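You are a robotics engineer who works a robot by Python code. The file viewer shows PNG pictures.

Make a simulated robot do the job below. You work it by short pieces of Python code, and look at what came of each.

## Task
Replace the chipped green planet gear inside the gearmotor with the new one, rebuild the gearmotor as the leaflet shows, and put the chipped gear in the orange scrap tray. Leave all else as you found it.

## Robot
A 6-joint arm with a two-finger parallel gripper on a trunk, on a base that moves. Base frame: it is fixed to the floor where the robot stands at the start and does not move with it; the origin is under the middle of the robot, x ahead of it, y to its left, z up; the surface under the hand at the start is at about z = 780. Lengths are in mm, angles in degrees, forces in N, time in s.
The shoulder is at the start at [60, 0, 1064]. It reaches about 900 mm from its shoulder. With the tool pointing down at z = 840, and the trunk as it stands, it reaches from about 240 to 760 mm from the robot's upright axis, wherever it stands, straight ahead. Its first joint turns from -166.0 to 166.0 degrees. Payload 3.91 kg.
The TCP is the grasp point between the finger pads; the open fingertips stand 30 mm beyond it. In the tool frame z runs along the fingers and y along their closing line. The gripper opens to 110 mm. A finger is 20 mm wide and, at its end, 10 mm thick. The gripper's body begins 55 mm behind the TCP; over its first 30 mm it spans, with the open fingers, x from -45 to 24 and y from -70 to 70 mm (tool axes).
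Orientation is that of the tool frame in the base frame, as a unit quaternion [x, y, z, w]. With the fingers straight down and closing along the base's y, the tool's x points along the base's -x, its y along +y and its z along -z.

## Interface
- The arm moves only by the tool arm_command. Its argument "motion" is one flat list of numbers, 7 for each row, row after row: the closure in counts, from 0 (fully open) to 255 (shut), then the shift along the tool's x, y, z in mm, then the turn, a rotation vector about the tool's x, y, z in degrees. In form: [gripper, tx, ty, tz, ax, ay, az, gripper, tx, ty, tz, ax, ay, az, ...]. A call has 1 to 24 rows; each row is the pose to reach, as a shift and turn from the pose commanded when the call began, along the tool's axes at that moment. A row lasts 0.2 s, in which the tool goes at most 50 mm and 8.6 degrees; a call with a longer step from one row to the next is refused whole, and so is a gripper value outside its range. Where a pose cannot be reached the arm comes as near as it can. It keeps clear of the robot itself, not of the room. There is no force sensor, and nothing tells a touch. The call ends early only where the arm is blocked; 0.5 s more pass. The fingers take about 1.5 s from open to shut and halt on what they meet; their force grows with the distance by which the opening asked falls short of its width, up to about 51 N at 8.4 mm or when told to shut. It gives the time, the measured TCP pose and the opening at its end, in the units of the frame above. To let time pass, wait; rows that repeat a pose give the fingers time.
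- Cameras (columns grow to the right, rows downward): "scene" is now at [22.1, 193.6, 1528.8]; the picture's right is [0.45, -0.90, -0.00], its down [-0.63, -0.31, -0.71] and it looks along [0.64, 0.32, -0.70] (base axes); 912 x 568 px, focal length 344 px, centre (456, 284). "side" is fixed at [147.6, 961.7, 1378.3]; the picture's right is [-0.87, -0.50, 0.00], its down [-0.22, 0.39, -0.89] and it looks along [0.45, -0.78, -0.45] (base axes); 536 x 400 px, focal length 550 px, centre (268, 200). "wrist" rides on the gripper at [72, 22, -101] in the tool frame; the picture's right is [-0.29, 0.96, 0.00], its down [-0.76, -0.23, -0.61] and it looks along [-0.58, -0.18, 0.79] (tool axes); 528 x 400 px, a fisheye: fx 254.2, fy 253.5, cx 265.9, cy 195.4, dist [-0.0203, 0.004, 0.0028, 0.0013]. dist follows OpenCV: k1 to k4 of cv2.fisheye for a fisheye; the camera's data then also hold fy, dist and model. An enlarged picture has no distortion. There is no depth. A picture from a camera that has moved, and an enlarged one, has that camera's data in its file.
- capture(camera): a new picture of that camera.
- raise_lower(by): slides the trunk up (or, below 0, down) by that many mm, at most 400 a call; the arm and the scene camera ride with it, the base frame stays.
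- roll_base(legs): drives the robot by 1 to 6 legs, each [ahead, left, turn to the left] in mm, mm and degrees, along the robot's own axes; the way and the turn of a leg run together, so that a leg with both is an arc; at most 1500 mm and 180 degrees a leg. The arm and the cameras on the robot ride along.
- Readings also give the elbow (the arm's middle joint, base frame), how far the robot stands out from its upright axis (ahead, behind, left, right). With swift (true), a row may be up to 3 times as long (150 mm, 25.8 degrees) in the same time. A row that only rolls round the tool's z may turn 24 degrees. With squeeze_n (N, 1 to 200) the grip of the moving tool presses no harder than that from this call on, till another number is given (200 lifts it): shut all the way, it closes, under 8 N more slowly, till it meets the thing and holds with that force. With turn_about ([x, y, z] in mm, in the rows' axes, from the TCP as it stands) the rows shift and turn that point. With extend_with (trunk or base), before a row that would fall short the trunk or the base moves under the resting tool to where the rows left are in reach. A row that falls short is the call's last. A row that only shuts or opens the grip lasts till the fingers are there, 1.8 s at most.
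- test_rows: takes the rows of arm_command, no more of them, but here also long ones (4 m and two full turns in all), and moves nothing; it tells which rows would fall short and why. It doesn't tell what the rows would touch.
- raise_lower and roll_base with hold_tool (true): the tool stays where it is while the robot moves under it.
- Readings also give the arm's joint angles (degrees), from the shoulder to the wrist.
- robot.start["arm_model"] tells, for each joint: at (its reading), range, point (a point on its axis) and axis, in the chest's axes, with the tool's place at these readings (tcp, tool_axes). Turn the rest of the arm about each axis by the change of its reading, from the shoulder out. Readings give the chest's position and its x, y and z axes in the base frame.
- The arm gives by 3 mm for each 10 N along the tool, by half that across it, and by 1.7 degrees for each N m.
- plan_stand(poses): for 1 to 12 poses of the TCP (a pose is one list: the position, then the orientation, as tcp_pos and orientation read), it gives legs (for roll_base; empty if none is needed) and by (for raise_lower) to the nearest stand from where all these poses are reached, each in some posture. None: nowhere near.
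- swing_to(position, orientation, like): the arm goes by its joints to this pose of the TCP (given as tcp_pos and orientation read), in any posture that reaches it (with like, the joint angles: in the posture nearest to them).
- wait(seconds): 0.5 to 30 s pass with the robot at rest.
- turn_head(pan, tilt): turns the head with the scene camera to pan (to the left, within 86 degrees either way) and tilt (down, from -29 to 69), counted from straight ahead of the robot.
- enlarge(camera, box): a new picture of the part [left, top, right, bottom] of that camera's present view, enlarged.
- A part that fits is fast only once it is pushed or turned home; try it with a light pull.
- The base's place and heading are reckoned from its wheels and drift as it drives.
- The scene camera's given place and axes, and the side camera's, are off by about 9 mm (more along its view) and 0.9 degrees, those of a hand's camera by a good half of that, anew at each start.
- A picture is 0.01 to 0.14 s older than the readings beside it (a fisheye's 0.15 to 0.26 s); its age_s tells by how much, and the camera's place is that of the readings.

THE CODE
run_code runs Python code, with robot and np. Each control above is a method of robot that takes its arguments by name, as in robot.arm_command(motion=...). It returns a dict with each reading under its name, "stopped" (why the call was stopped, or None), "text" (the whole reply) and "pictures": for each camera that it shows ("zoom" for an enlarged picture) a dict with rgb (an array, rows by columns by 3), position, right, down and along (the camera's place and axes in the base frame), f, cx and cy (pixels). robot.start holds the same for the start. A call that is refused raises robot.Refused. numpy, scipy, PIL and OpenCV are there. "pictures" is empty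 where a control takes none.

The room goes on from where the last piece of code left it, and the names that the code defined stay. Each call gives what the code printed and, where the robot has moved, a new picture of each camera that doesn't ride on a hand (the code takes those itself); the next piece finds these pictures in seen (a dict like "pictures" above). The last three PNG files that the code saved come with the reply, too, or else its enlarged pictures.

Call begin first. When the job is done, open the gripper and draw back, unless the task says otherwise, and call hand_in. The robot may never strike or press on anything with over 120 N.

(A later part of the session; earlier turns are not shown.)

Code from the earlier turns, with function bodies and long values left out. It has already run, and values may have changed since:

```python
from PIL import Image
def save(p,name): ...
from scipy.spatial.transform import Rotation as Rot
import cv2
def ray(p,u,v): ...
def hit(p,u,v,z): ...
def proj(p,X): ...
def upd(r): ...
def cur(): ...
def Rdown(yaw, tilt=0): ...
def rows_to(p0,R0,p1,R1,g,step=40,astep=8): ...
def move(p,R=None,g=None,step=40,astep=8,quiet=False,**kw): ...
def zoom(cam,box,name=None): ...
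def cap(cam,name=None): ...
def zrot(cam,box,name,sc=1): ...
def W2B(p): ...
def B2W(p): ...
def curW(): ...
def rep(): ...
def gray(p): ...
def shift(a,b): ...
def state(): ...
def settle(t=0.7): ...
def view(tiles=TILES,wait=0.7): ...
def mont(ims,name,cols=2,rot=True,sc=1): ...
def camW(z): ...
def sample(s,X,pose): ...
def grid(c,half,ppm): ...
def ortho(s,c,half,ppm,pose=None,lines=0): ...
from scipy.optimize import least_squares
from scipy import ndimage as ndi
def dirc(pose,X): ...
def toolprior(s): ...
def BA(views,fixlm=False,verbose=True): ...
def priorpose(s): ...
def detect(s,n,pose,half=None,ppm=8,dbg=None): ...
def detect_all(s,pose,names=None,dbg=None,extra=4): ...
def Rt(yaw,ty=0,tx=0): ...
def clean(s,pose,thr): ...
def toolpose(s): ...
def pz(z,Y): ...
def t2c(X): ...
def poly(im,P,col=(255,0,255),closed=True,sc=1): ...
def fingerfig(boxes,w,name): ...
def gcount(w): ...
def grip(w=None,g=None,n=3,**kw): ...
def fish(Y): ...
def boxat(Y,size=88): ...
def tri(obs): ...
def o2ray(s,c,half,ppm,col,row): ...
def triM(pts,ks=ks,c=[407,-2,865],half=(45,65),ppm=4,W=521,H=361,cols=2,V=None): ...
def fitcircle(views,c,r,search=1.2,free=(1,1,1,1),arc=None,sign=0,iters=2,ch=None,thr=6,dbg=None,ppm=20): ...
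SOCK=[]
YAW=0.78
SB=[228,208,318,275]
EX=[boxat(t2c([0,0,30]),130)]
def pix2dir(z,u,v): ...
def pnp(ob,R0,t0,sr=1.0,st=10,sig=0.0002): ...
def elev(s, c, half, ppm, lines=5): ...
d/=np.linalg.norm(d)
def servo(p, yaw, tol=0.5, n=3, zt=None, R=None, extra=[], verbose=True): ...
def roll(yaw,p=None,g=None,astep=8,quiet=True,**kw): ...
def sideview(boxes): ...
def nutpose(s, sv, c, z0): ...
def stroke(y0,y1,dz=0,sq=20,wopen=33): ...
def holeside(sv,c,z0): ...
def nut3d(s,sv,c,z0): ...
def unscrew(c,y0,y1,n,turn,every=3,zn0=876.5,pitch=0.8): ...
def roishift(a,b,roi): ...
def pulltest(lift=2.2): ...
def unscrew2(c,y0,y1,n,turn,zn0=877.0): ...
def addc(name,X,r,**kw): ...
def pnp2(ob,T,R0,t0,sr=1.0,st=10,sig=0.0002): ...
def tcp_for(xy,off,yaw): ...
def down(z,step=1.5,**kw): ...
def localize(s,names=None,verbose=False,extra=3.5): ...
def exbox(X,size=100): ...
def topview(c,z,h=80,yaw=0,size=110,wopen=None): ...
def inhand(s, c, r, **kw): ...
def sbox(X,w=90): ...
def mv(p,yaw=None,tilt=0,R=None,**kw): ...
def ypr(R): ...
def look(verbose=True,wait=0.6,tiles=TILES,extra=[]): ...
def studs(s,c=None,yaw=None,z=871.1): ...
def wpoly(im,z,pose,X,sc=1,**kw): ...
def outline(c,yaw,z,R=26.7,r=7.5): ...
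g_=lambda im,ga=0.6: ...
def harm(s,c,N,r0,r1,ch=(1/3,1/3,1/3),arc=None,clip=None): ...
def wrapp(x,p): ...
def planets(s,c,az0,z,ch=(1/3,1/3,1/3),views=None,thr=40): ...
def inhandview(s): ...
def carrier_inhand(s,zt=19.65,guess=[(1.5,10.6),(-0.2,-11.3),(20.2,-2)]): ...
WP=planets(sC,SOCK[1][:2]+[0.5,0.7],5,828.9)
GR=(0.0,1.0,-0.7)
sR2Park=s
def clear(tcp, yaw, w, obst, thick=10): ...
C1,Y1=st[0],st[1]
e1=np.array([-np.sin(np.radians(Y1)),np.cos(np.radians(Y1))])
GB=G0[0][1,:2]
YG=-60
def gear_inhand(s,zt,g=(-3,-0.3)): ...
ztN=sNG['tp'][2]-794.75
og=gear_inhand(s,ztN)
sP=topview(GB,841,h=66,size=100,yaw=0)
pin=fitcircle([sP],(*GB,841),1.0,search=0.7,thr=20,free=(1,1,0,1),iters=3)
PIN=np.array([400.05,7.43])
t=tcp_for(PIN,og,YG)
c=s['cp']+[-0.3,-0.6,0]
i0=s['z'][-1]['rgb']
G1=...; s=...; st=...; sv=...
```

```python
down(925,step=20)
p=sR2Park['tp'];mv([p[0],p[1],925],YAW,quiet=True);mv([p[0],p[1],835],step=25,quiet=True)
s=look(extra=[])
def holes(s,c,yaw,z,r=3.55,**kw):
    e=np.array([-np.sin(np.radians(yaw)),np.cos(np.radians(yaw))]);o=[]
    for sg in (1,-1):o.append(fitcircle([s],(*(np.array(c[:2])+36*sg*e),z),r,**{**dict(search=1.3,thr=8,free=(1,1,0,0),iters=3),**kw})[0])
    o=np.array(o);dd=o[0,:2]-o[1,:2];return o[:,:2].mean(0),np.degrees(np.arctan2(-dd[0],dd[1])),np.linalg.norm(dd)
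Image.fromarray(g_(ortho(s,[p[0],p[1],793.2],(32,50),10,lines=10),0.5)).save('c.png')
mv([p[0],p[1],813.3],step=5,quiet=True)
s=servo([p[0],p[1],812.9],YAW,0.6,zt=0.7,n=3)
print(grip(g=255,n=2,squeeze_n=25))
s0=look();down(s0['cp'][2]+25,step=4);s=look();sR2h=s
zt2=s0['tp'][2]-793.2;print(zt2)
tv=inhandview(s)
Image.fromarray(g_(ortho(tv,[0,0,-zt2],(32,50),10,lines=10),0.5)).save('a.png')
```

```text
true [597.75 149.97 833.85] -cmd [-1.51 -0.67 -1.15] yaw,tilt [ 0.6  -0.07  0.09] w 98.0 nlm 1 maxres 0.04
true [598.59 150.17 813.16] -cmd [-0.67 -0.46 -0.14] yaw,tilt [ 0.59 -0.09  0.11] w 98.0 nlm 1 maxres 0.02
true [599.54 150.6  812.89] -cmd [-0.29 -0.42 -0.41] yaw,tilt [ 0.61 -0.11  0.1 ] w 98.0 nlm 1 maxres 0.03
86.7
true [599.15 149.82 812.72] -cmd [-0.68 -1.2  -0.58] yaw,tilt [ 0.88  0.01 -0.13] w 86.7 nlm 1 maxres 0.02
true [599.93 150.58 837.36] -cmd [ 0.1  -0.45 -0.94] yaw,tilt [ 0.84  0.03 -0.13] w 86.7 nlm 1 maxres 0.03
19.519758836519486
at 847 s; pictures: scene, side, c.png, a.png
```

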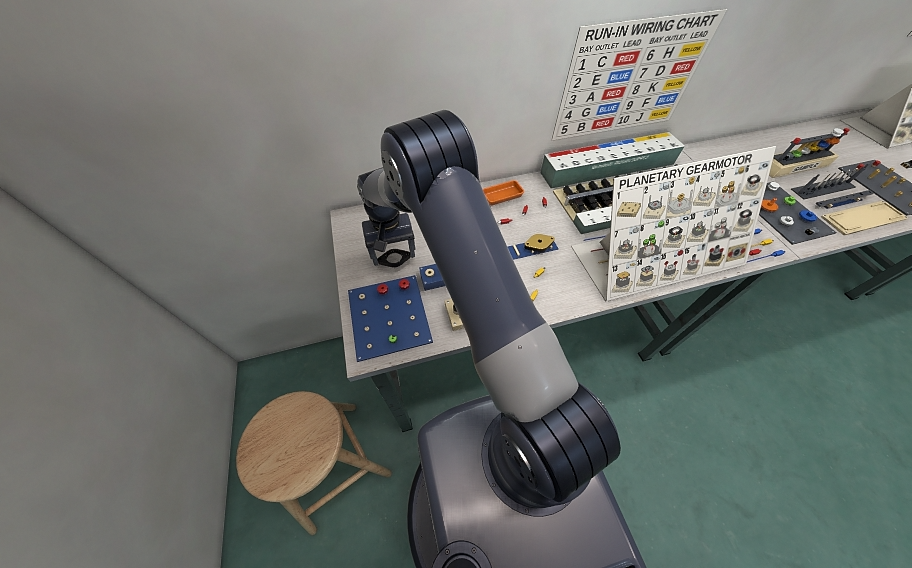

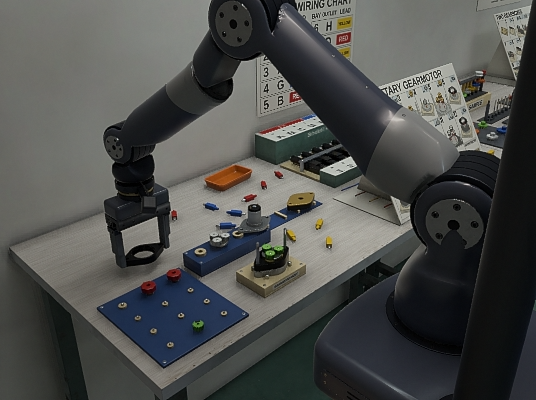

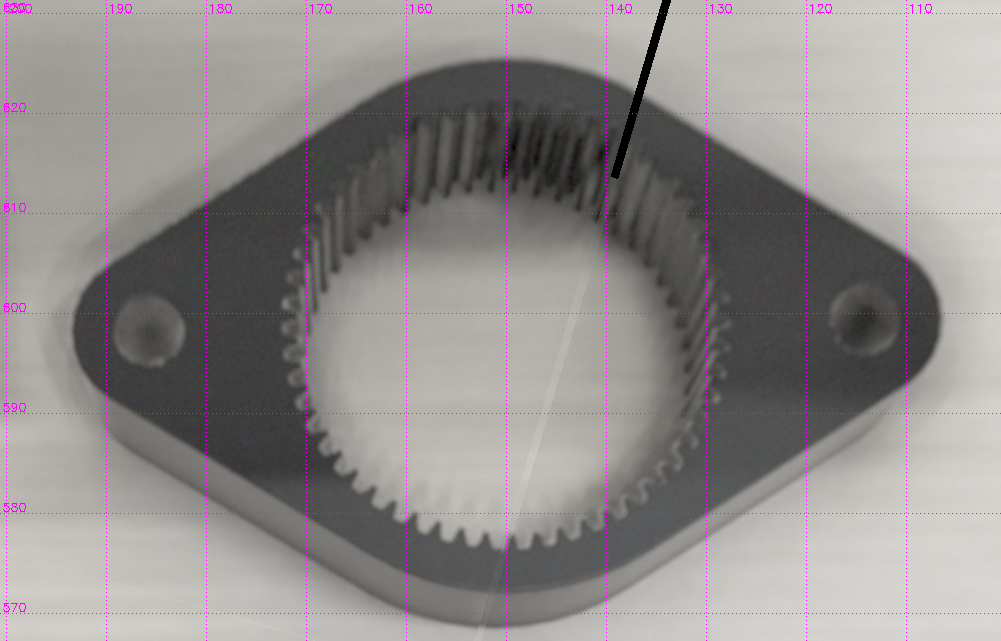

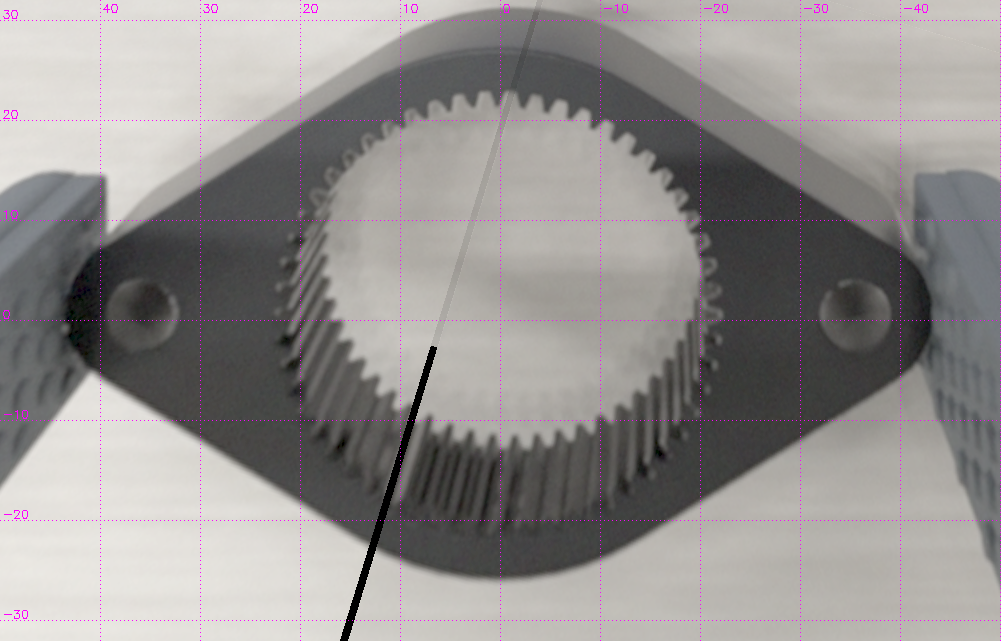

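```python
down(925,step=15);C1,Y1=st[0],st[1]
mv([*C1,925],Y1,step=20,quiet=True);down(912,step=5)
EXH=[boxat(t2c([0,36,20]),88),boxat(t2c([0,-36,20]),88),boxat(t2c([0,0,20]),130)]
s=look(extra=EXH);tv=inhandview(s)
def ringfit(view,c,yaw,z,R=26.7,re=7.5,fixz=False,verbose=True,thr=6,holes_r=3.55,search=1.4):
    # fit outline (far side) + holes + of a diamond plate; returns u,v,yaw,z
    x=np.array([c[0],c[1],yaw,z],float)
    for it in range(4):
        Rz=Rot.from_euler('z',x[2],degrees=True);P=[];N=[]
        for sg in (1,-1):
            a=np.radians(np.arange(0,360,5.));n=np.c_[np.cos(a),np.sin(a),0*a];P.append(np.array([0,36*sg,0])+holes_r*n);N.append(n)
            a=np.radians(np.arange(-28,29,1.5));n=np.c_[sg*np.cos(a),np.sin(a),0*a];P.append(R*n);N.append(n)
            ph=np.arcsin((R-re)/36)
            for s2 in (1,-1):
                n=np.array([sg*np.cos(ph),s2*np.sin(ph),0]);p0=R*n;p1=np.array([0,36*s2,0])+re*n;tt=np.linspace(0.05,0.85,24)[:,None]
                P.append(p0+(p1-p0)*tt);N.append(np.tile(n,(24,1)))
        kind=np.concatenate([np.full(len(p),int(len(p)==72)) for p in P]);P=np.vstack(P);N=np.vstack(N)
        Pw=Rz.apply(P)+[x[0],x[1],x[3]];Nw=Rz.apply(N);rr=np.arange(-search,search+1e-6,0.05)
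        X=Pw[:,None]+Nw[:,None]*rr[None,:,None];im=sample(view,X,view['pose']).astype(float)
        q=np.sqrt(im.mean(-1))*16;g=np.abs(ndi.gaussian_filter1d(q,2.5,axis=1,order=1,mode='nearest'))*20;j=g.argmax(1)
        ok=(g.max(1)>thr)&(j>1)&(j<len(rr)-2)&(im.max(-1)>0).all(1)
        D=X[np.arange(len(j)),j]-view['pose'][1];O=view['pose'][1]
        def f(y):
            zz=z if fixz else y[3];Q=O+D[ok]*((zz-O[2])/D[ok][:,2])[:,None]-[y[0],y[1],zz]
            Q=Rot.from_euler('z',-y[2],degrees=True).apply(Q);return np.r_[((Q-P[ok])*N[ok]).sum(1)-np.where(kind[ok],y[4],y[5]),y[4]*3,y[5]*3]
        sol=least_squares(f,np.r_[x,0,0],loss='cauchy',f_scale=0.08);x=sol.x[:4].copy();search=max(0.5,search*0.6)
    if verbose:print('ringfit',x,'dr',sol.x[4:],'n',ok.sum(),'med',np.median(np.abs(sol.fun)))
    return x
x=ringfit(tv,(0.3,0.2),0,-20.2)
sv=sideview([[228,195,318,262]])
p=s['tp']+s['tR'].apply([x[0],-x[1],-x[3]]);print('world by wrist',p,s['ypr'][0]+x[2])
ringfit(sv,p,s['ypr'][0]+x[2],p[2],fixz=True)
mont([g_(ortho(tv,[0,0,x[3]],(32,50),7,lines=10),0.5),g_(ortho(sv,p,(32,50),7,lines=10),0.5)],'a.png',rot=False)
```

```text
true [406.23  -3.65 912.68] -cmd [-0.28 -0.69  0.68] yaw,tilt [ 2.45  0.21 -0.27] w 86.7 nlm 7 maxres 0.30
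ringfit [  0.11   0.33  -0.13 -20.46] dr [-0.    0.21] n 316 med 0.06952879162078392
world by wrist [406.23  -3.91 892.21] 2.3113342924170914
ringfit [     406.4        -3.82        2.11 16710992.98] dr [0. 0.] n 0 med 0.0
at 853 s; pictures: scene, side, a.png
```

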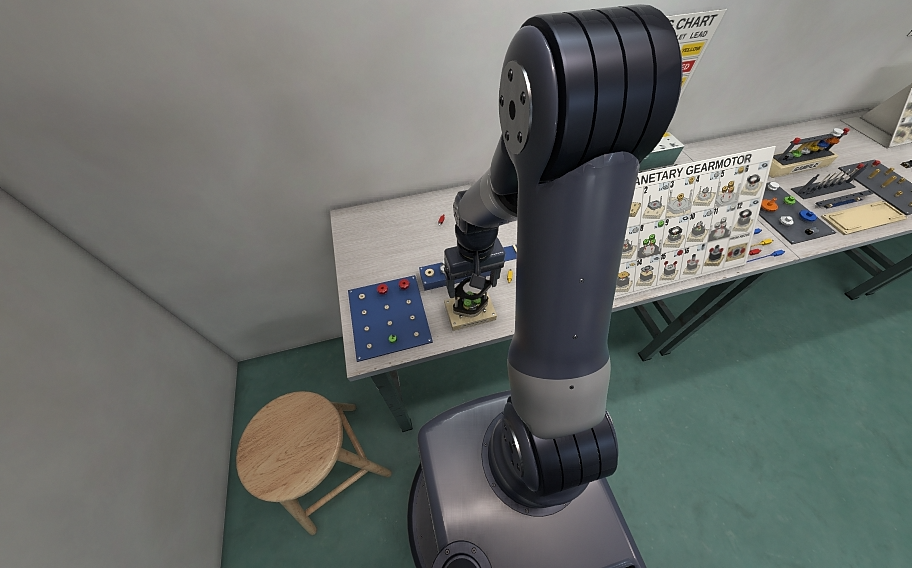

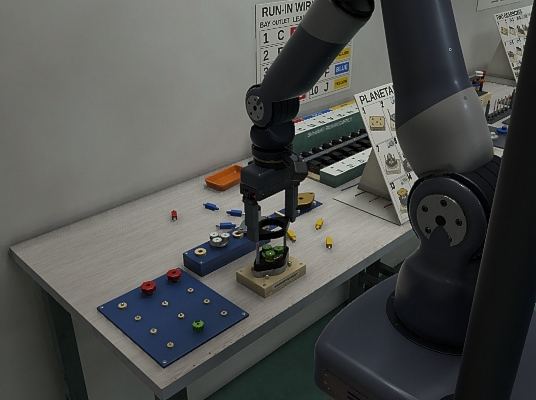

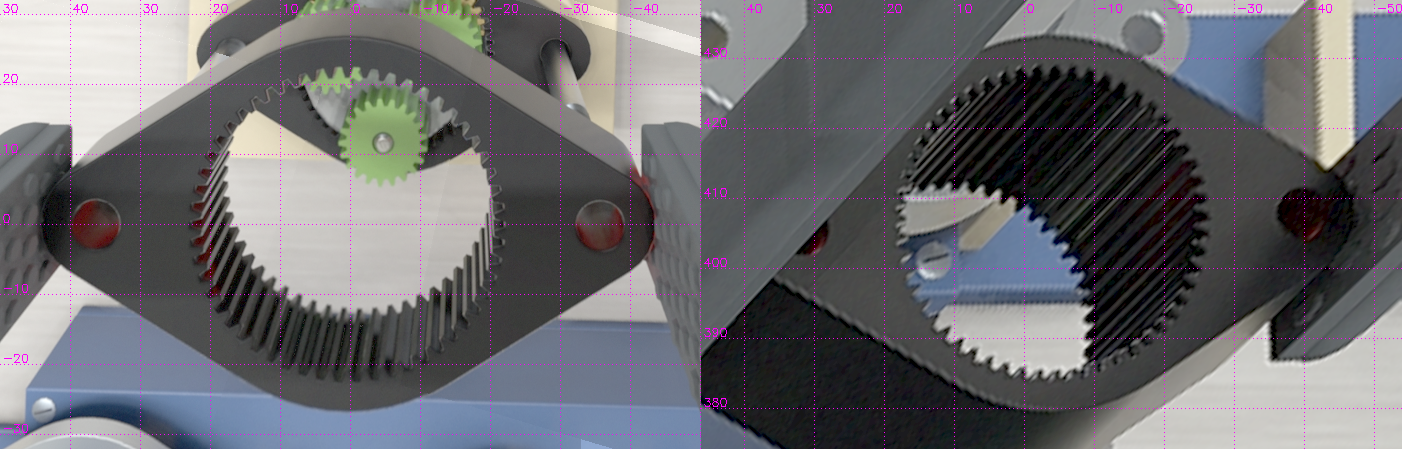

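```python
o2=np.array([x[0],-x[1]]);zt2=-x[3];dy2=x[2]
Yc=Y1-dy2-0.1
t=tcp_for(C1,o2,Y1)
mv(s['cp']+[0,0,-6],Yc,step=3,quiet=True)
s=servo([*t,906.5],Yc,0.4,zt=0.9,n=5)
down(s['cp'][2]-6,step=1);s=look()
if s['tp'][2]-s['cp'][2]<1.6:
    down(877.5,step=1.8);s=look(extra=EXH[2:])
    t2=tcp_for((C1+G1[1])/2,o2,Y1)
    s=servo([*t2,877],Yc,0.35,zt=1,n=3,extra=EXH[2:])
save(zoom('side',SB),'b.png');mont([g_(s['z'][-1]['rgb'],0.7)],'a.png',cols=1)
```

```text
true [406.05  -4.41 906.65] -cmd [-0.46 -1.45  0.65] yaw,tilt [ 2.45  0.15 -0.38] w 86.7 nlm 8 maxres 0.28
true [406.5   -2.42 906.8 ] -cmd [-0.49 -0.98  0.8 ] yaw,tilt [ 2.45  0.15 -0.38] w 86.7 nlm 8 maxres 0.30
true [406.6   -2.34 900.55] -cmd [-0.4  -0.9   0.55] yaw,tilt [ 2.43  0.27 -0.14] w 86.7 nlm 8 maxres 0.38
true [406.73  -2.44 877.39] -cmd [-0.27 -1.   -0.11] yaw,tilt [ 2.4   0.25 -0.39] w 86.7 nlm 7 maxres 0.39
true [406.75  -2.43 877.4 ] -cmd [-0.24 -0.99 -0.1 ] yaw,tilt [ 2.41  0.25 -0.38] w 86.7 nlm 7 maxres 0.39
true [406.94  -2.44 877.5 ] -cmd [-0.05 -0.56 -0.  ] yaw,tilt [ 2.39  0.29 -0.21] w 86.7 nlm 6 maxres 0.24
true [406.98  -3.01 877.94] -cmd [-0.01 -0.69  0.44] yaw,tilt [ 2.38  0.31 -0.21] w 86.7 nlm 6 maxres 0.22
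at 864 s; pictures: scene, side, b.png, a.png
```

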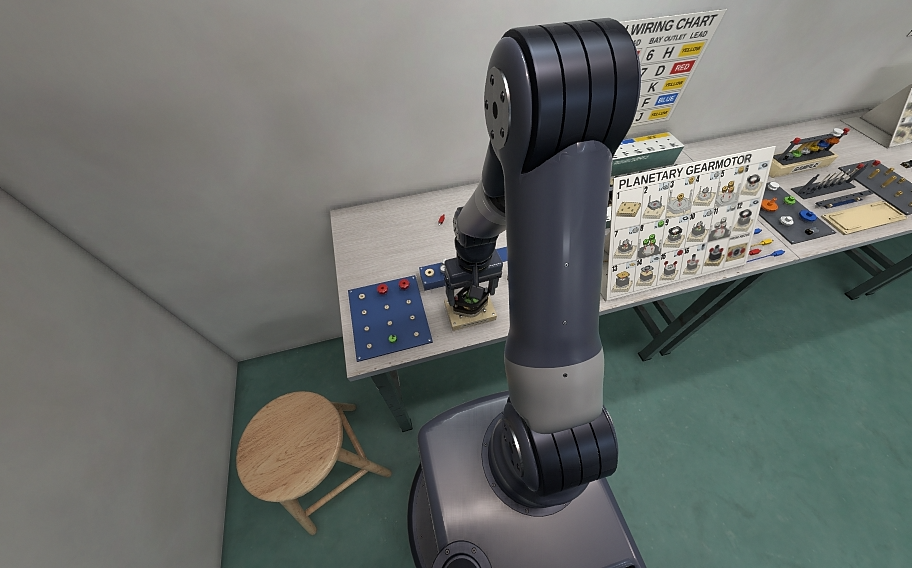

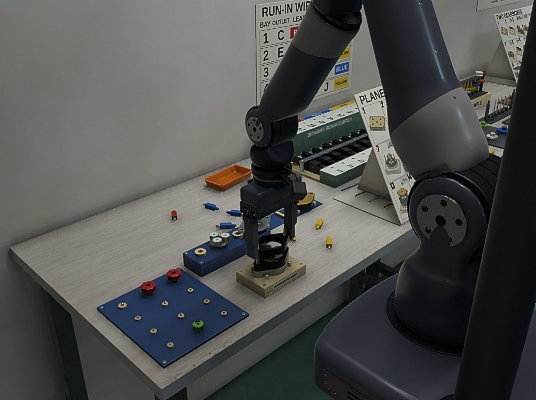

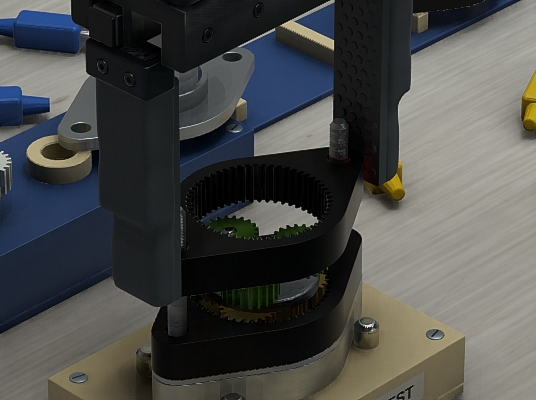

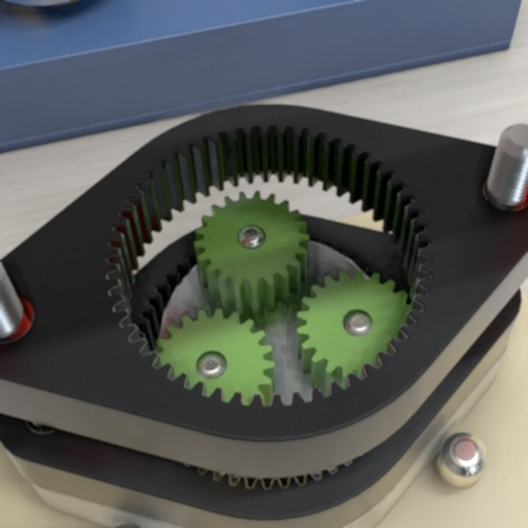

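```python
down(s['cp'][2]-5.5,step=0.8);s=look(extra=EXH[2:])
if s['tp'][2]<873.5:
    down(s['cp'][2]-(s['tp'][2]-861.7),step=1.2);s=look(extra=EXH[2:])
save(zoom('side',SB),'b.png');mont([g_(s['z'][-1]['rgb'],0.7)],'a.png',cols=1)
```

```text
true [406.77  -3.23 872.69] -cmd [-0.22 -0.92  0.69] yaw,tilt [ 2.43  0.4  -0.38] w 86.7 nlm 6 maxres 0.40
true [406.84  -3.23 862.32] -cmd [-0.15 -0.91  1.31] yaw,tilt [ 2.42  0.18 -0.28] w 86.7 nlm 5 maxres 0.32
at 869 s; pictures: scene, side, b.png, a.png
```

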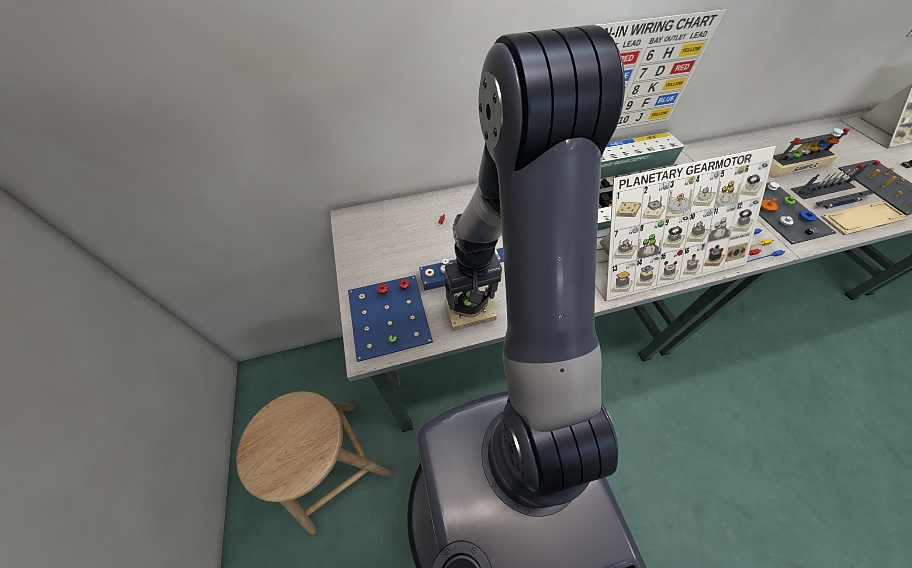

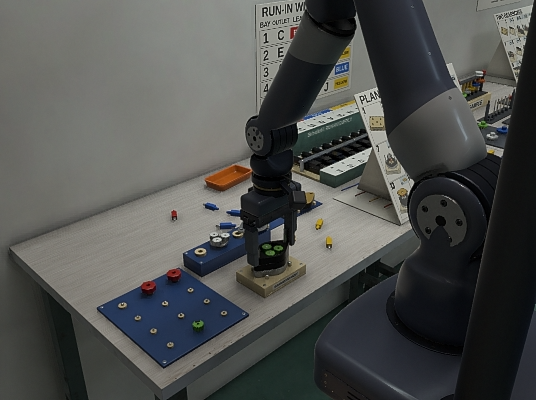

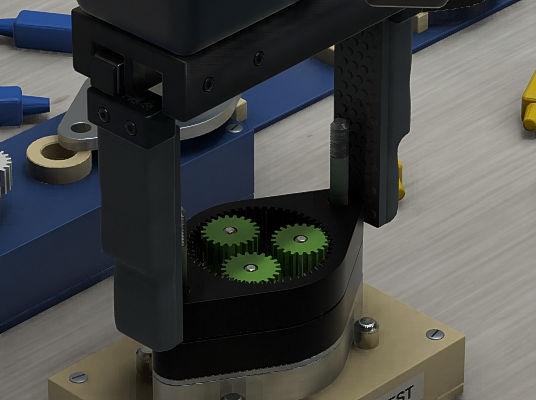

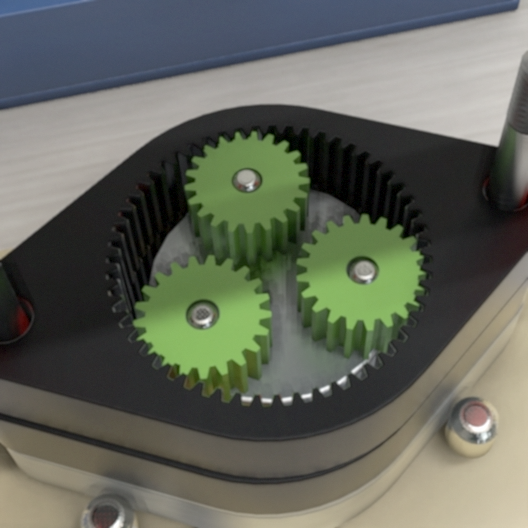

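```python
grip(98,n=1);down(915,step=10)
sG=topview(C1,841,h=62,size=100,yaw=0,wopen=98)
st=studs(sG);print(st);C1,Y1=st[0],st[1]
G1=planets(sG,C1+[0.5,-0.4],2.2,841.4,ch=GR,thr=15)
ringfit(sG,C1,Y1,841.8)
a=g_(ortho(sG,[*C1,841.5],(28,46),11,lines=10),0.6);Image.fromarray(a).save('a.png')
sv=sideview([SB]);Image.fromarray(elev(sv,[*(C1+36*e1+7.5*d[:2]),835],(25,25),12,lines=2)).save('b.png')
mv([560,10,905],0,quiet=True,g=gcount(50));sC2=look(extra=[exbox([*SOCK[1][:2],829],100)])
WP=planets(sC2,WP[1],6.6,828.9)
```

```text
true [474.23 -19.4  903.33] -cmd [ 0.01 -0.59  0.33] yaw,tilt [ 0.09 -0.02  0.12] w 97.5 nlm 8 maxres 0.36
(array([406.53,  -2.93]), np.float64(2.2550178980201294), np.float64(71.9092723377303), array([2.04, 2.05]))
centre [407.01  -3.59] az 2.77 R [12.91 13.06 12.94]
[[419.9   -3.03 841.4    2.25  -1.96  29.01]
 [399.95   7.4  841.4    2.27  -1.77  25.38]
 [401.16 -15.14 841.4    2.26  -2.07  18.51]] phase rel. radial [-4.73 -4.54 -4.84]
ringfit [406.93  -3.32   2.32 843.24] dr [ 0.04 -0.08] n 315 med 0.08715048975957053
true [558.86   9.34 906.1 ] -cmd [-1.14 -0.66  1.1 ] yaw,tilt [ 0.04  0.   -0.02] w 52.8 nlm 2 maxres 0.05
centre [526.86  24.24] az 6.60 R [12.97 13.02 13.23]
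[[539.73  25.85 828.9    2.26  -5.4   33.2 ]
 [519.21  34.78 828.9    2.26   2.27  40.64]
 [521.63  12.09 828.9    2.25   1.61  39.18]] phase rel. radial [ 5.14 -4.33 -4.99]
at 875 s; pictures: scene, side, a.png, b.png
```

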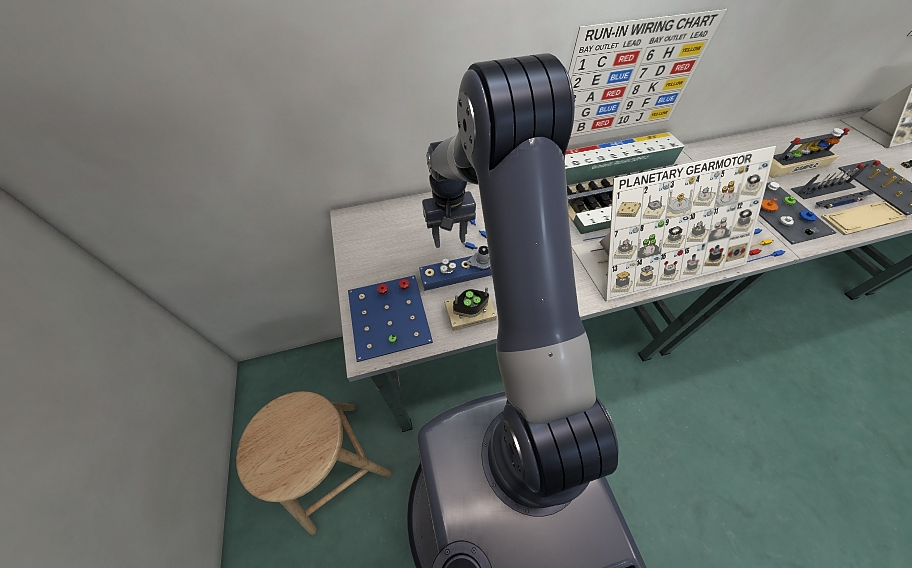

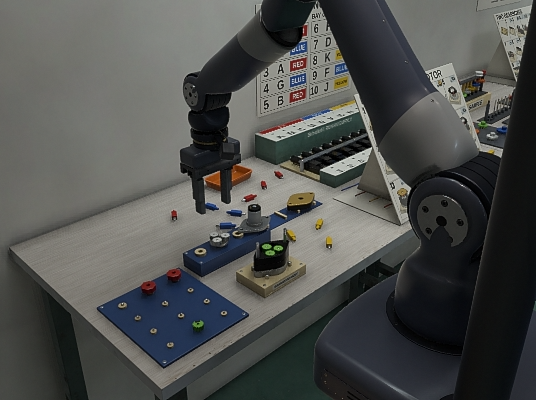

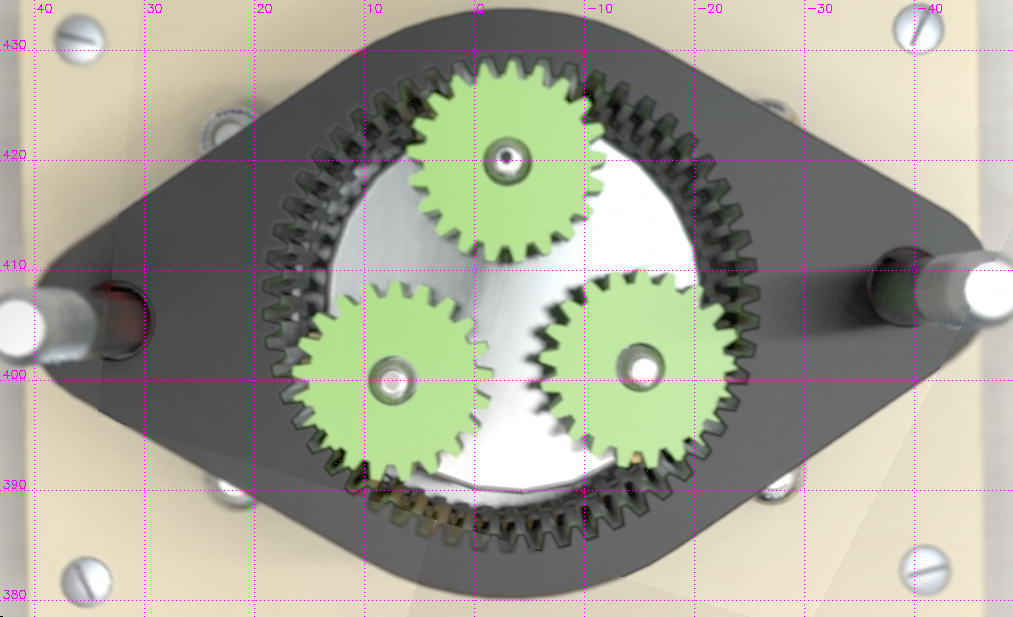

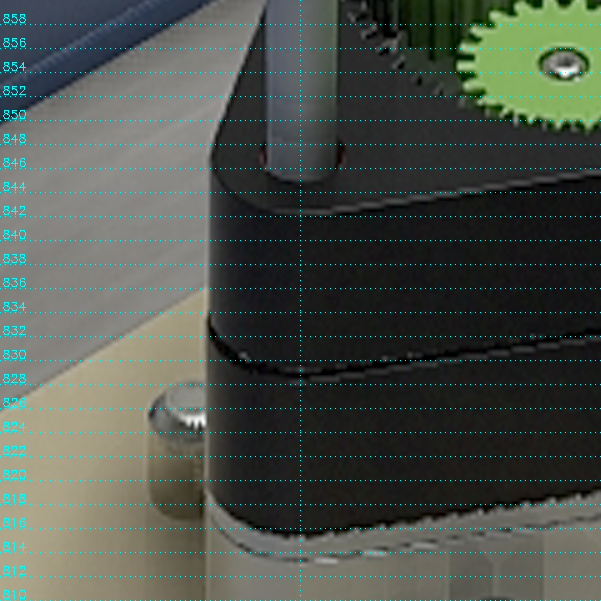

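```python
print(fitcircle([sG],(406.9,-3.3,841.8),26.7,search=1.2,sign=1,thr=20,free=(1,1,0,1),arc=np.r_[np.arange(-25,28,2.),np.arange(157,208,2.)]))
A_,B_=WP[0][0,:2],WP[0][1,:2];mid=(A_+B_)/2;dAB=B_-A_;YP=np.degrees(np.arctan2(dAB[1],dAB[0]))-90;print(mid,YP)
t=tcp_for(mid,(0,-0.3),YP)
mv([*t,905],YP,quiet=True);mv([*t,865],step=10,quiet=True)
s=servo([*t,865],YP,0.6,zt=2,n=2)
down(s['cp'][2]-(s['tp'][2]-849.9),step=4)
s=servo([*t,849.9],YP,0.45,zt=0.6,n=4,extra=EX)
print(grip(g=255,n=3,squeeze_n=14))
s0=look(extra=EX);ztC=s0['tp'][2]-828.9;print(ztC)
oc,o3=carrier_inhand(s0,ztC,[(0,10.7),(0,-11.3),(19.8,-0.3)])
down(s0['cp'][2]+14,step=1.2);s=look(extra=EX);oc,o3=carrier_inhand(s,ztC,o3[:,:2])
mont([s0['z'][-1]['rgb'],s['z'][-1]['rgb']],'a.png')
save(zoom('side',sbox(SOCK[1]+[0,0,15])),'b.png')
```

```text
(array([406.95,  -3.34, 841.8 ,  26.84]), 0.014546411826092509, 53)
[529.47  30.32] 66.46863921019104
true [528.15  28.45 866.77] -cmd [-1.04 -1.99  1.77] yaw,tilt [66.25 -0.21 -0.02] w 50.3 nlm 3 maxres 0.24
true [529.5   30.46 864.82] -cmd [-0.58 -1.66  1.32] yaw,tilt [66.26 -0.24 -0.01] w 50.3 nlm 3 maxres 0.14
true [530.28  31.59 849.85] -cmd [ 0.2  -0.54  1.27] yaw,tilt [66.27 -0.23 -0.01] w 50.3 nlm 3 maxres 0.12
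true [529.48  30.37 848.88] -cmd [ 0.33 -0.78  0.3 ] yaw,tilt [66.22 -0.19 -0.  ] w 50.3 nlm 3 maxres 0.10
true [529.15  30.07 850.14] -cmd [ 0.24 -1.08  0.7 ] yaw,tilt [66.24 -0.2   0.02] w 50.3 nlm 3 maxres 0.16
37.3
true [528.47  30.07 850.49] -cmd [-0.44 -1.08  1.05] yaw,tilt [66.51 -0.03  0.12] w 37.3 nlm 3 maxres 0.14
21.592716776849215
[ -1.17  10.52   0.06   0.93 -12.44   0.05  20.4    0.59   0.08] centre [ 6.72 -0.45] R [13.51 13.32 13.72]
true [527.97  29.64 864.35] -cmd [-0.94 -1.51  0.91] yaw,tilt [66.51 -0.01  0.09] w 37.3 nlm 3 maxres 0.16
[ -1.33  10.49   0.05   0.95 -12.27   0.05  20.85   0.21   0.09] centre [ 6.82 -0.52] R [13.7  13.13 14.04]
at 901 s; pictures: scene, side, a.png, b.png
```

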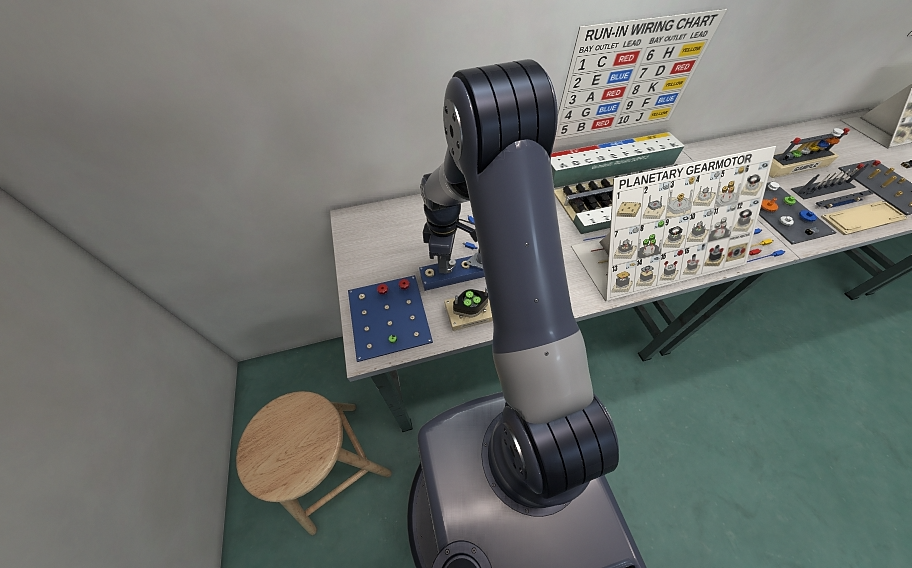

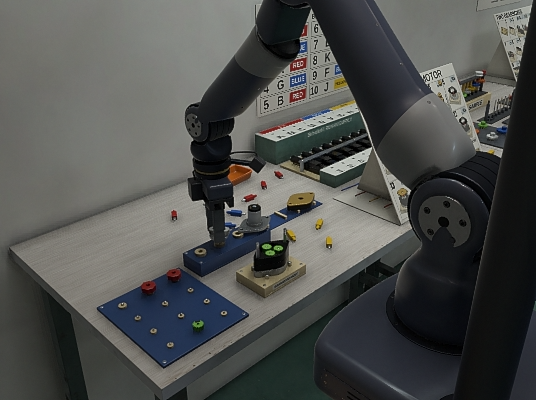

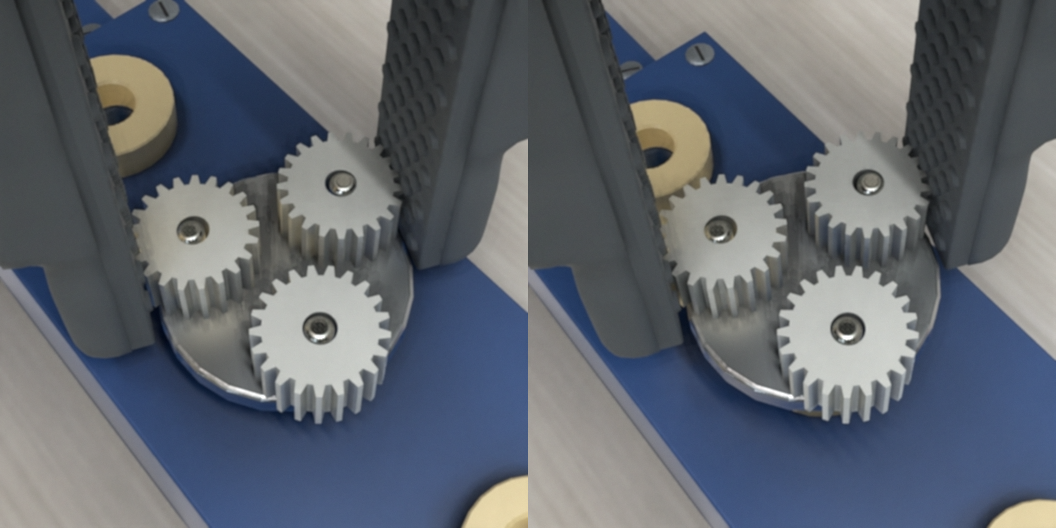

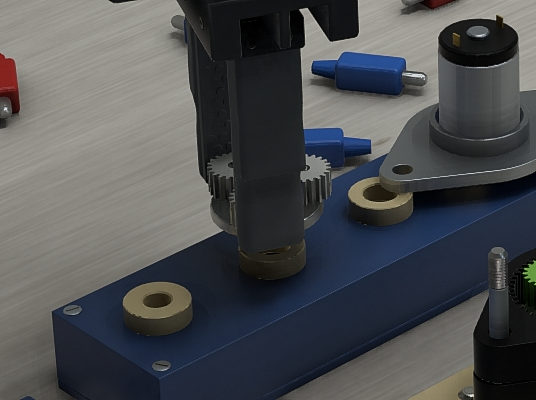

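```python
ztC=s0['tp'][2]-829.4
def bore(view,g,z,r=2.25,search=2.5):
    # coarse search for a dark disc in a bright face, then edge fit
    ppm=10;h=search+4.5;im=ortho(view,[g[0],g[1],z],h,ppm).astype(np.float32).mean(-1)
    yy,xx=np.mgrid[-40:41,-40:41];rr=np.hypot(yy,xx)/ppm
    K=((rr>r+0.1)&(rr<r+0.7))/((rr>r+0.1)&(rr<r+0.7)).sum()-((rr>r-0.5)&(rr<r-0.05))/((rr>r-0.5)&(rr<r-0.05)).sum()
    R_=cv2.matchTemplate(im,K.astype(np.float32),cv2.TM_CCORR);_,_,_,loc=cv2.minMaxLoc(R_)
    c=(g[0]+h-(loc[1]+40)/ppm,g[1]+h-(loc[0]+40)/ppm,z)
    return fitcircle([view],c,r,search=0.5,sign=1,thr=15,free=(1,1,0,0),iters=2)
def carrier_inhand(s,zt,guess):
    t=inhandview(s);out=[]
    for g in guess:
        a=bore(t,(g[0],-g[1]),-zt);out.append([a[0][0],-a[0][1],a[1]])
    out=np.array(out);c=out[:,:2].mean(0);print(out.ravel(),'centre',c,'R',np.linalg.norm(out[:,:2]-c,axis=1));return c,out
carrier_inhand(s0,ztC,[(0,10.7),(0,-11.3),(19.8,-0.3)]);oc,o3=carrier_inhand(s,ztC,[(0,10.7),(0,-11.3),(19.8,-0.3)])
tv=inhandview(s)
print('plate',fitcircle([tv],(oc[0],-oc[1],-ztC-9.2),17.85,search=1.0,thr=15,free=(1,1,0,0),arc=np.r_[np.arange(35,80,2.),np.arange(-80,-35,2.),np.arange(170,190,2.)]))
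Image.fromarray(ortho(tv,[6,0,-ztC],(25,25),16,lines=5)).save('a.png')
```

```text
[ -0.87  10.54   0.05  -2.36 -11.66   0.    18.21  -2.02   0.05] centre [ 4.99 -1.04] R [12.99 12.91 13.25]
[ -1.02  10.54   0.05  -2.5  -11.63   0.    18.28  -1.97   0.01] centre [ 4.92 -1.02] R [13.   12.95 13.4 ]
plate (array([  5.5 ,   1.54, -30.29,  17.85]), 0.10021128977516547, 54)
at 901 s; pictures: a.png
```

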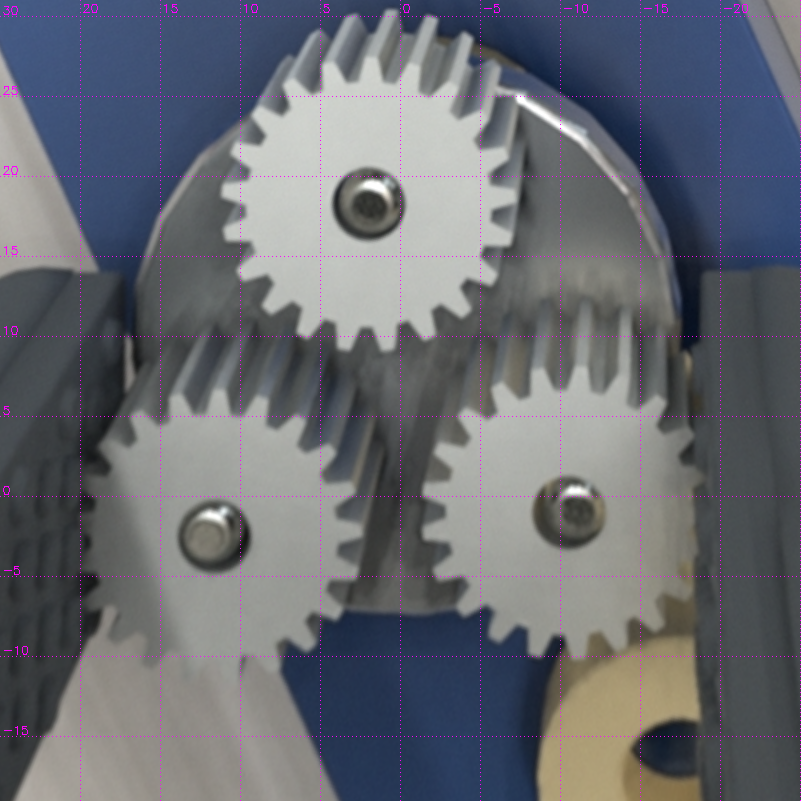

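```python
def car_az(o3,yaw):
    P=Rdown(yaw).apply(np.c_[o3[:,:2]-o3[:,:2].mean(0),np.zeros(3)]);az=np.degrees(np.arctan2(P[:,1],P[:,0]));return wrapp(az-np.array([120,0,240]),360).mean()
YQ=YP-(car_az(o3,YP)-2.6);print(YQ,car_az(o3,YQ))
CT=np.array([406.8,-3.3]);t=tcp_for(CT,oc,YQ)
e1=np.array([-np.sin(np.radians(Y1)),np.cos(np.radians(Y1))])
print(clear(t,YQ,48,[(*(C1+36*e1),3,15),(*(C1-36*e1),3,15)]))
down(925,step=10);mv([*t,925],YQ,step=20,quiet=True)
s=look(extra=EX);oc,o3=carrier_inhand(s,ztC,o3[:,:2]);t=tcp_for(CT,oc,YQ)
s=servo([*t,922],YQ,0.7,zt=9,n=2)
zf=854.7+ztC
down(zf+13,step=5)
s=servo([*t,zf+12],YQ,0.4,zt=1,n=4,extra=EX);oc,o3=carrier_inhand(s,ztC,o3[:,:2])
print('centre',s['tp']+s['tR'].apply([*oc,ztC+21]))
mont([s['z'][-1]['rgb']],'a.png',cols=1);save(zoom('side',SB),'b.png')
```

```text
58.64691605765512 2.6000000000000036
[12.94 21.97]
true [407.74   1.56 925.13] -cmd [-0.75  0.13  0.13] yaw,tilt [58.79 -0.06 -0.16] w 37.3 nlm 7 maxres 0.43
[ -1.44  10.58   0.01  -2.46 -11.65   0.02  18.16  -1.53   0.02] centre [ 4.75 -0.86] R [13.02 12.98 13.43]
true [407.68   1.47 925.15] -cmd [-0.81  0.04  0.15] yaw,tilt [58.79 -0.02 -0.2 ] w 37.3 nlm 8 maxres 0.43
true [409.49   1.16 925.08] -cmd [ 0.28 -0.27  0.08] yaw,tilt [58.78 -0.09 -0.13] w 37.3 nlm 6 maxres 0.39
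true [408.58   1.66 925.09] -cmd [0.18 0.23 0.09] yaw,tilt [58.8  -0.07 -0.14] w 37.3 nlm 6 maxres 0.37
true [408.45   2.3  888.42] -cmd [ 0.05  0.87 -0.37] yaw,tilt [58.8  -0.14 -0.17] w 37.3 nlm 6 maxres 0.34
true [408.83   0.03 888.23] -cmd [ 0.43 -0.47 -0.03] yaw,tilt [58.8  -0.12 -0.14] w 37.3 nlm 6 maxres 0.32
true [408.36   0.71 887.71] -cmd [ 0.21 -0.79 -0.55] yaw,tilt [58.81 -0.15 -0.16] w 37.3 nlm 6 maxres 0.32
true [407.86   1.49 888.11] -cmd [-0.28 -0.43 -0.15] yaw,tilt [58.79 -0.24 -0.2 ] w 37.3 nlm 5 maxres 0.17
true [408.75   1.09 887.98] -cmd [ 0.04 -0.59 -0.28] yaw,tilt [58.79 -0.13 -0.16] w 37.3 nlm 6 maxres 0.36
[ -1.43  10.56   0.02  -2.45 -11.62   0.04  18.4   -1.45   0.  ] centre [ 4.84 -0.84] R [13.01 13.02 13.57]
centre [407.08  -3.57 845.89]
at 940 s; pictures: scene, side, a.png, b.png
```

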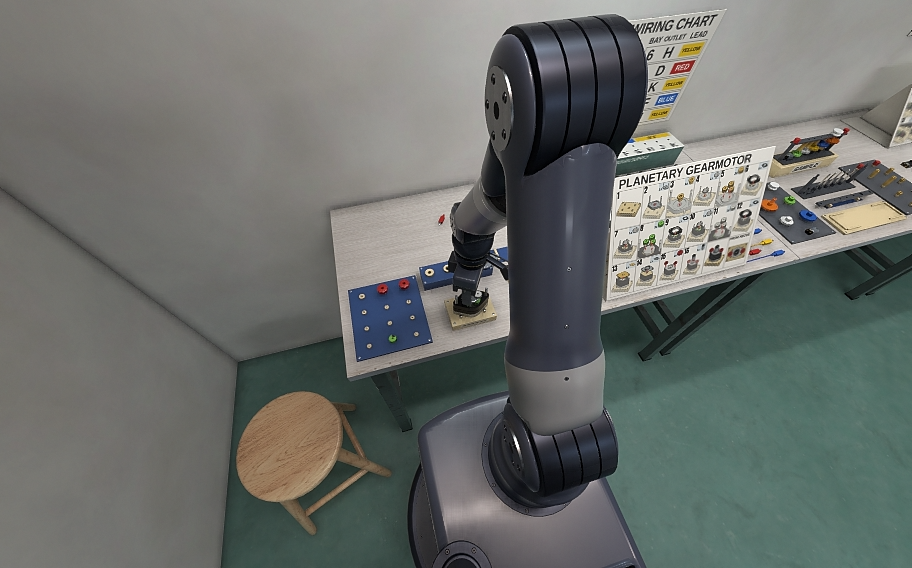

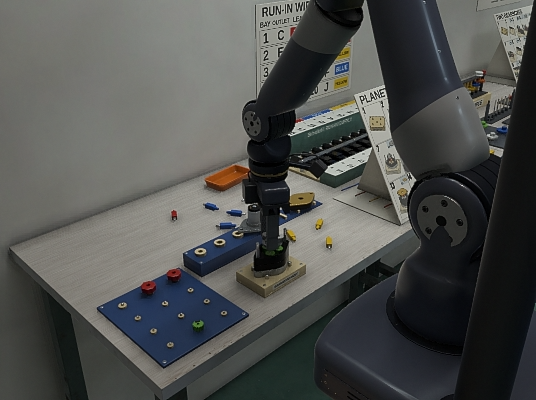

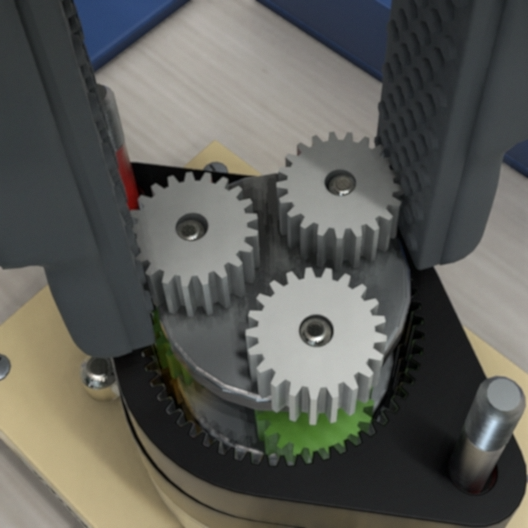

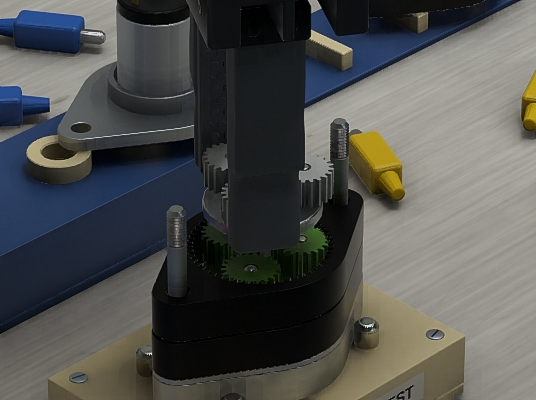

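```python
down(s['cp'][2]-7,step=1);s=look(extra=EX);oc,o3=carrier_inhand(s,ztC,o3[:,:2]);print('centre',s['tp']+s['tR'].apply([*oc,ztC+21]))
if s['tp'][2]<zf+6.3:
    cc=(s['tp']+s['tR'].apply([*oc,ztC+21]))[:2];c=s['cp'].copy();c[:2]+=np.clip(CT-cc,-0.6,0.6)*0.7;c[2]-=s['tp'][2]-(zf-0.2)
    mv(c,step=1,quiet=True);s=look(extra=EX);oc,o3=carrier_inhand(s,ztC,o3[:,:2]);print('centre',s['tp']+s['tR'].apply([*oc,ztC]),zf)
mont([s['z'][-1]['rgb']],'a.png',cols=1);save(zoom('side',SB),'b.png')
```

```text
true [408.53   0.94 880.96] -cmd [-0.19 -0.74 -0.3 ] yaw,tilt [58.81 -0.13 -0.23] w 37.3 nlm 5 maxres 0.41
[ -1.45  10.57   0.03  -2.46 -11.63   0.04  18.45  -1.43   0.  ] centre [ 4.85 -0.83] R [13.02 13.04 13.62]
centre [406.9   -3.73 838.87]
true [408.37   2.01 875.52] -cmd [-0.27  0.03 -0.37] yaw,tilt [58.8  -0.13 -0.17] w 37.3 nlm 4 maxres 0.37
[ -1.45  10.57   0.02  -2.47 -11.64   0.01  18.46  -1.43   0.  ] centre [ 4.85 -0.83] R [13.02 13.05 13.63]
centre [406.64  -2.62 854.44] 875.7927167768493
at 952 s; pictures: scene, side, a.png, b.png
```

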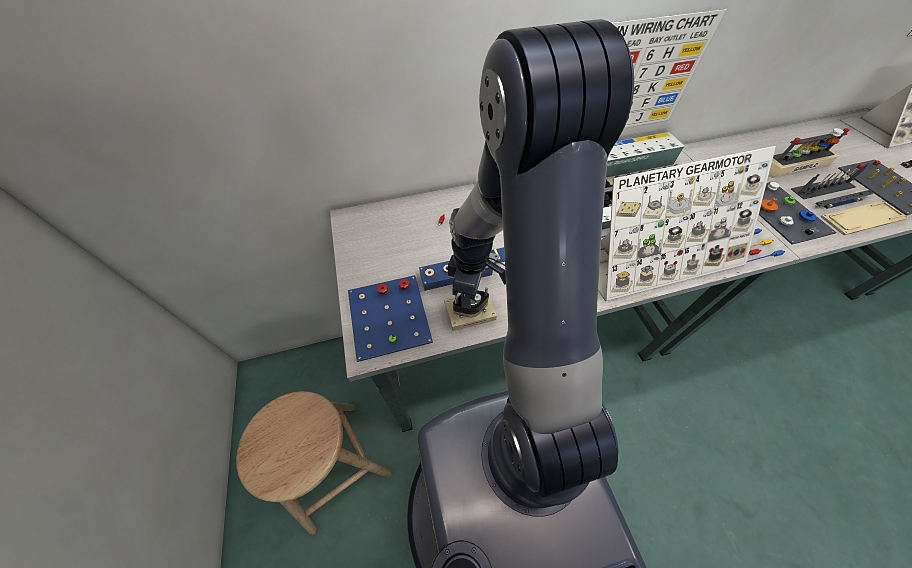

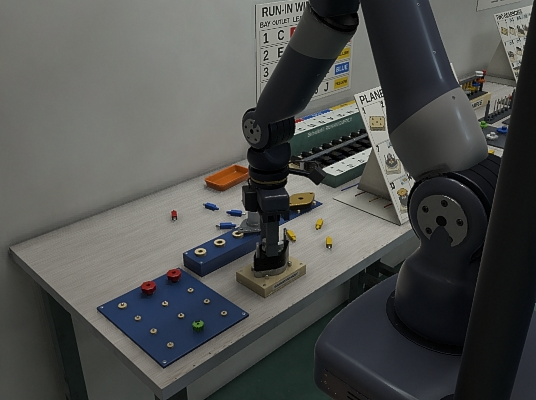

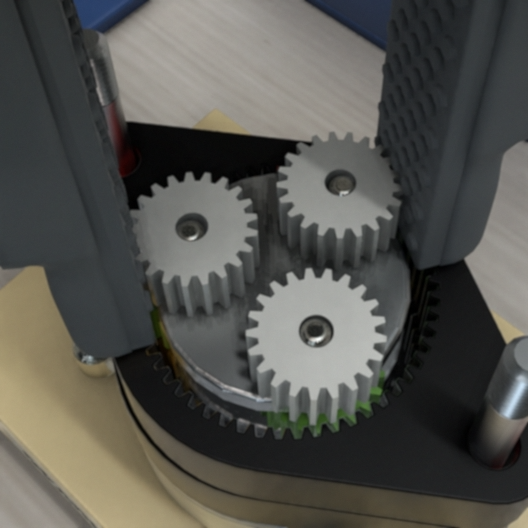

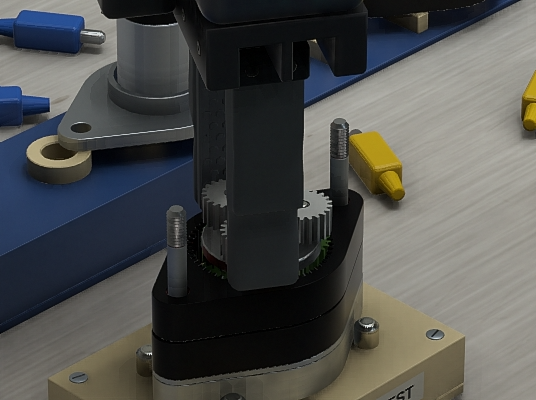

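```python
c=s['cp']+[0.1,-0.3,-0.8];mv(c,step=0.8,quiet=True);s=look(extra=EX);carrier_inhand(s,ztC,o3[:,:2])
grip(48,n=1);down(915,step=6);mv([440,0,915],0,quiet=True)
sW=topview(C1,853,h=52,size=100,yaw=0,wopen=98)
st=studs(sW);print(st)
mv([430,-30,905],0,quiet=True);sW2=look(extra=[exbox([*C1,853],110)])
mv([440,30,905],-50,quiet=True);sW3=look(extra=[exbox([*C1,853],110)])
W1=planets(sW,C1,3.5,854.6,views=[sW,sW2,sW3])
Image.fromarray(ortho(sW,[*C1,854.7],(27,27),14,lines=10)).save('a.png')
mv([470,30,925],0,quiet=True);settle()
sv=sideview([SB]);Image.fromarray(elev(sv,[406.46,-3.27,848],(32,22),14,lines=2)).save('b.png')
```

```text
true [408.65   1.44 875.64] -cmd [-0.09 -0.24  0.55] yaw,tilt [58.76 -0.06 -0.14] w 37.3 nlm 3 maxres 0.11
[ -1.48  10.59   0.04  -2.49 -11.65   0.01  18.37  -1.42   0.01] centre [ 4.8  -0.83] R [13.03 13.05 13.59]
true [473.72 -19.74 904.26] -cmd [-0.52 -0.96 -0.74] yaw,tilt [-0.05 -0.04 -0.13] w 98.0 nlm 8 maxres 0.32
(array([406.63,  -2.99]), np.float64(2.2422950263867643), np.float64(71.90556486930582), array([2.03, 2.05]))
true [429.67 -29.55 904.77] -cmd [-0.33  0.45 -0.23] yaw,tilt [-0.06  0.03 -0.25] w 98.0 nlm 6 maxres 0.34
true [440.82  28.97 904.42] -cmd [ 0.82 -1.03 -0.58] yaw,tilt [-50.03  -0.06  -0.05] w 98.0 nlm 8 maxres 0.13
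centre [406.26  -3.9 ] az 1.67 R [12.96 13.06 13.08]
[[419.21  -3.51 854.51   2.26  -3.46  57.05]
 [399.47   7.25 854.5    2.26  -2.94  57.18]
 [400.1  -15.44 854.42   2.24  -3.2   54.64]] phase rel. radial [-5.12 -4.6  -4.87]
at 970 s; pictures: scene, side, a.png, b.png
```

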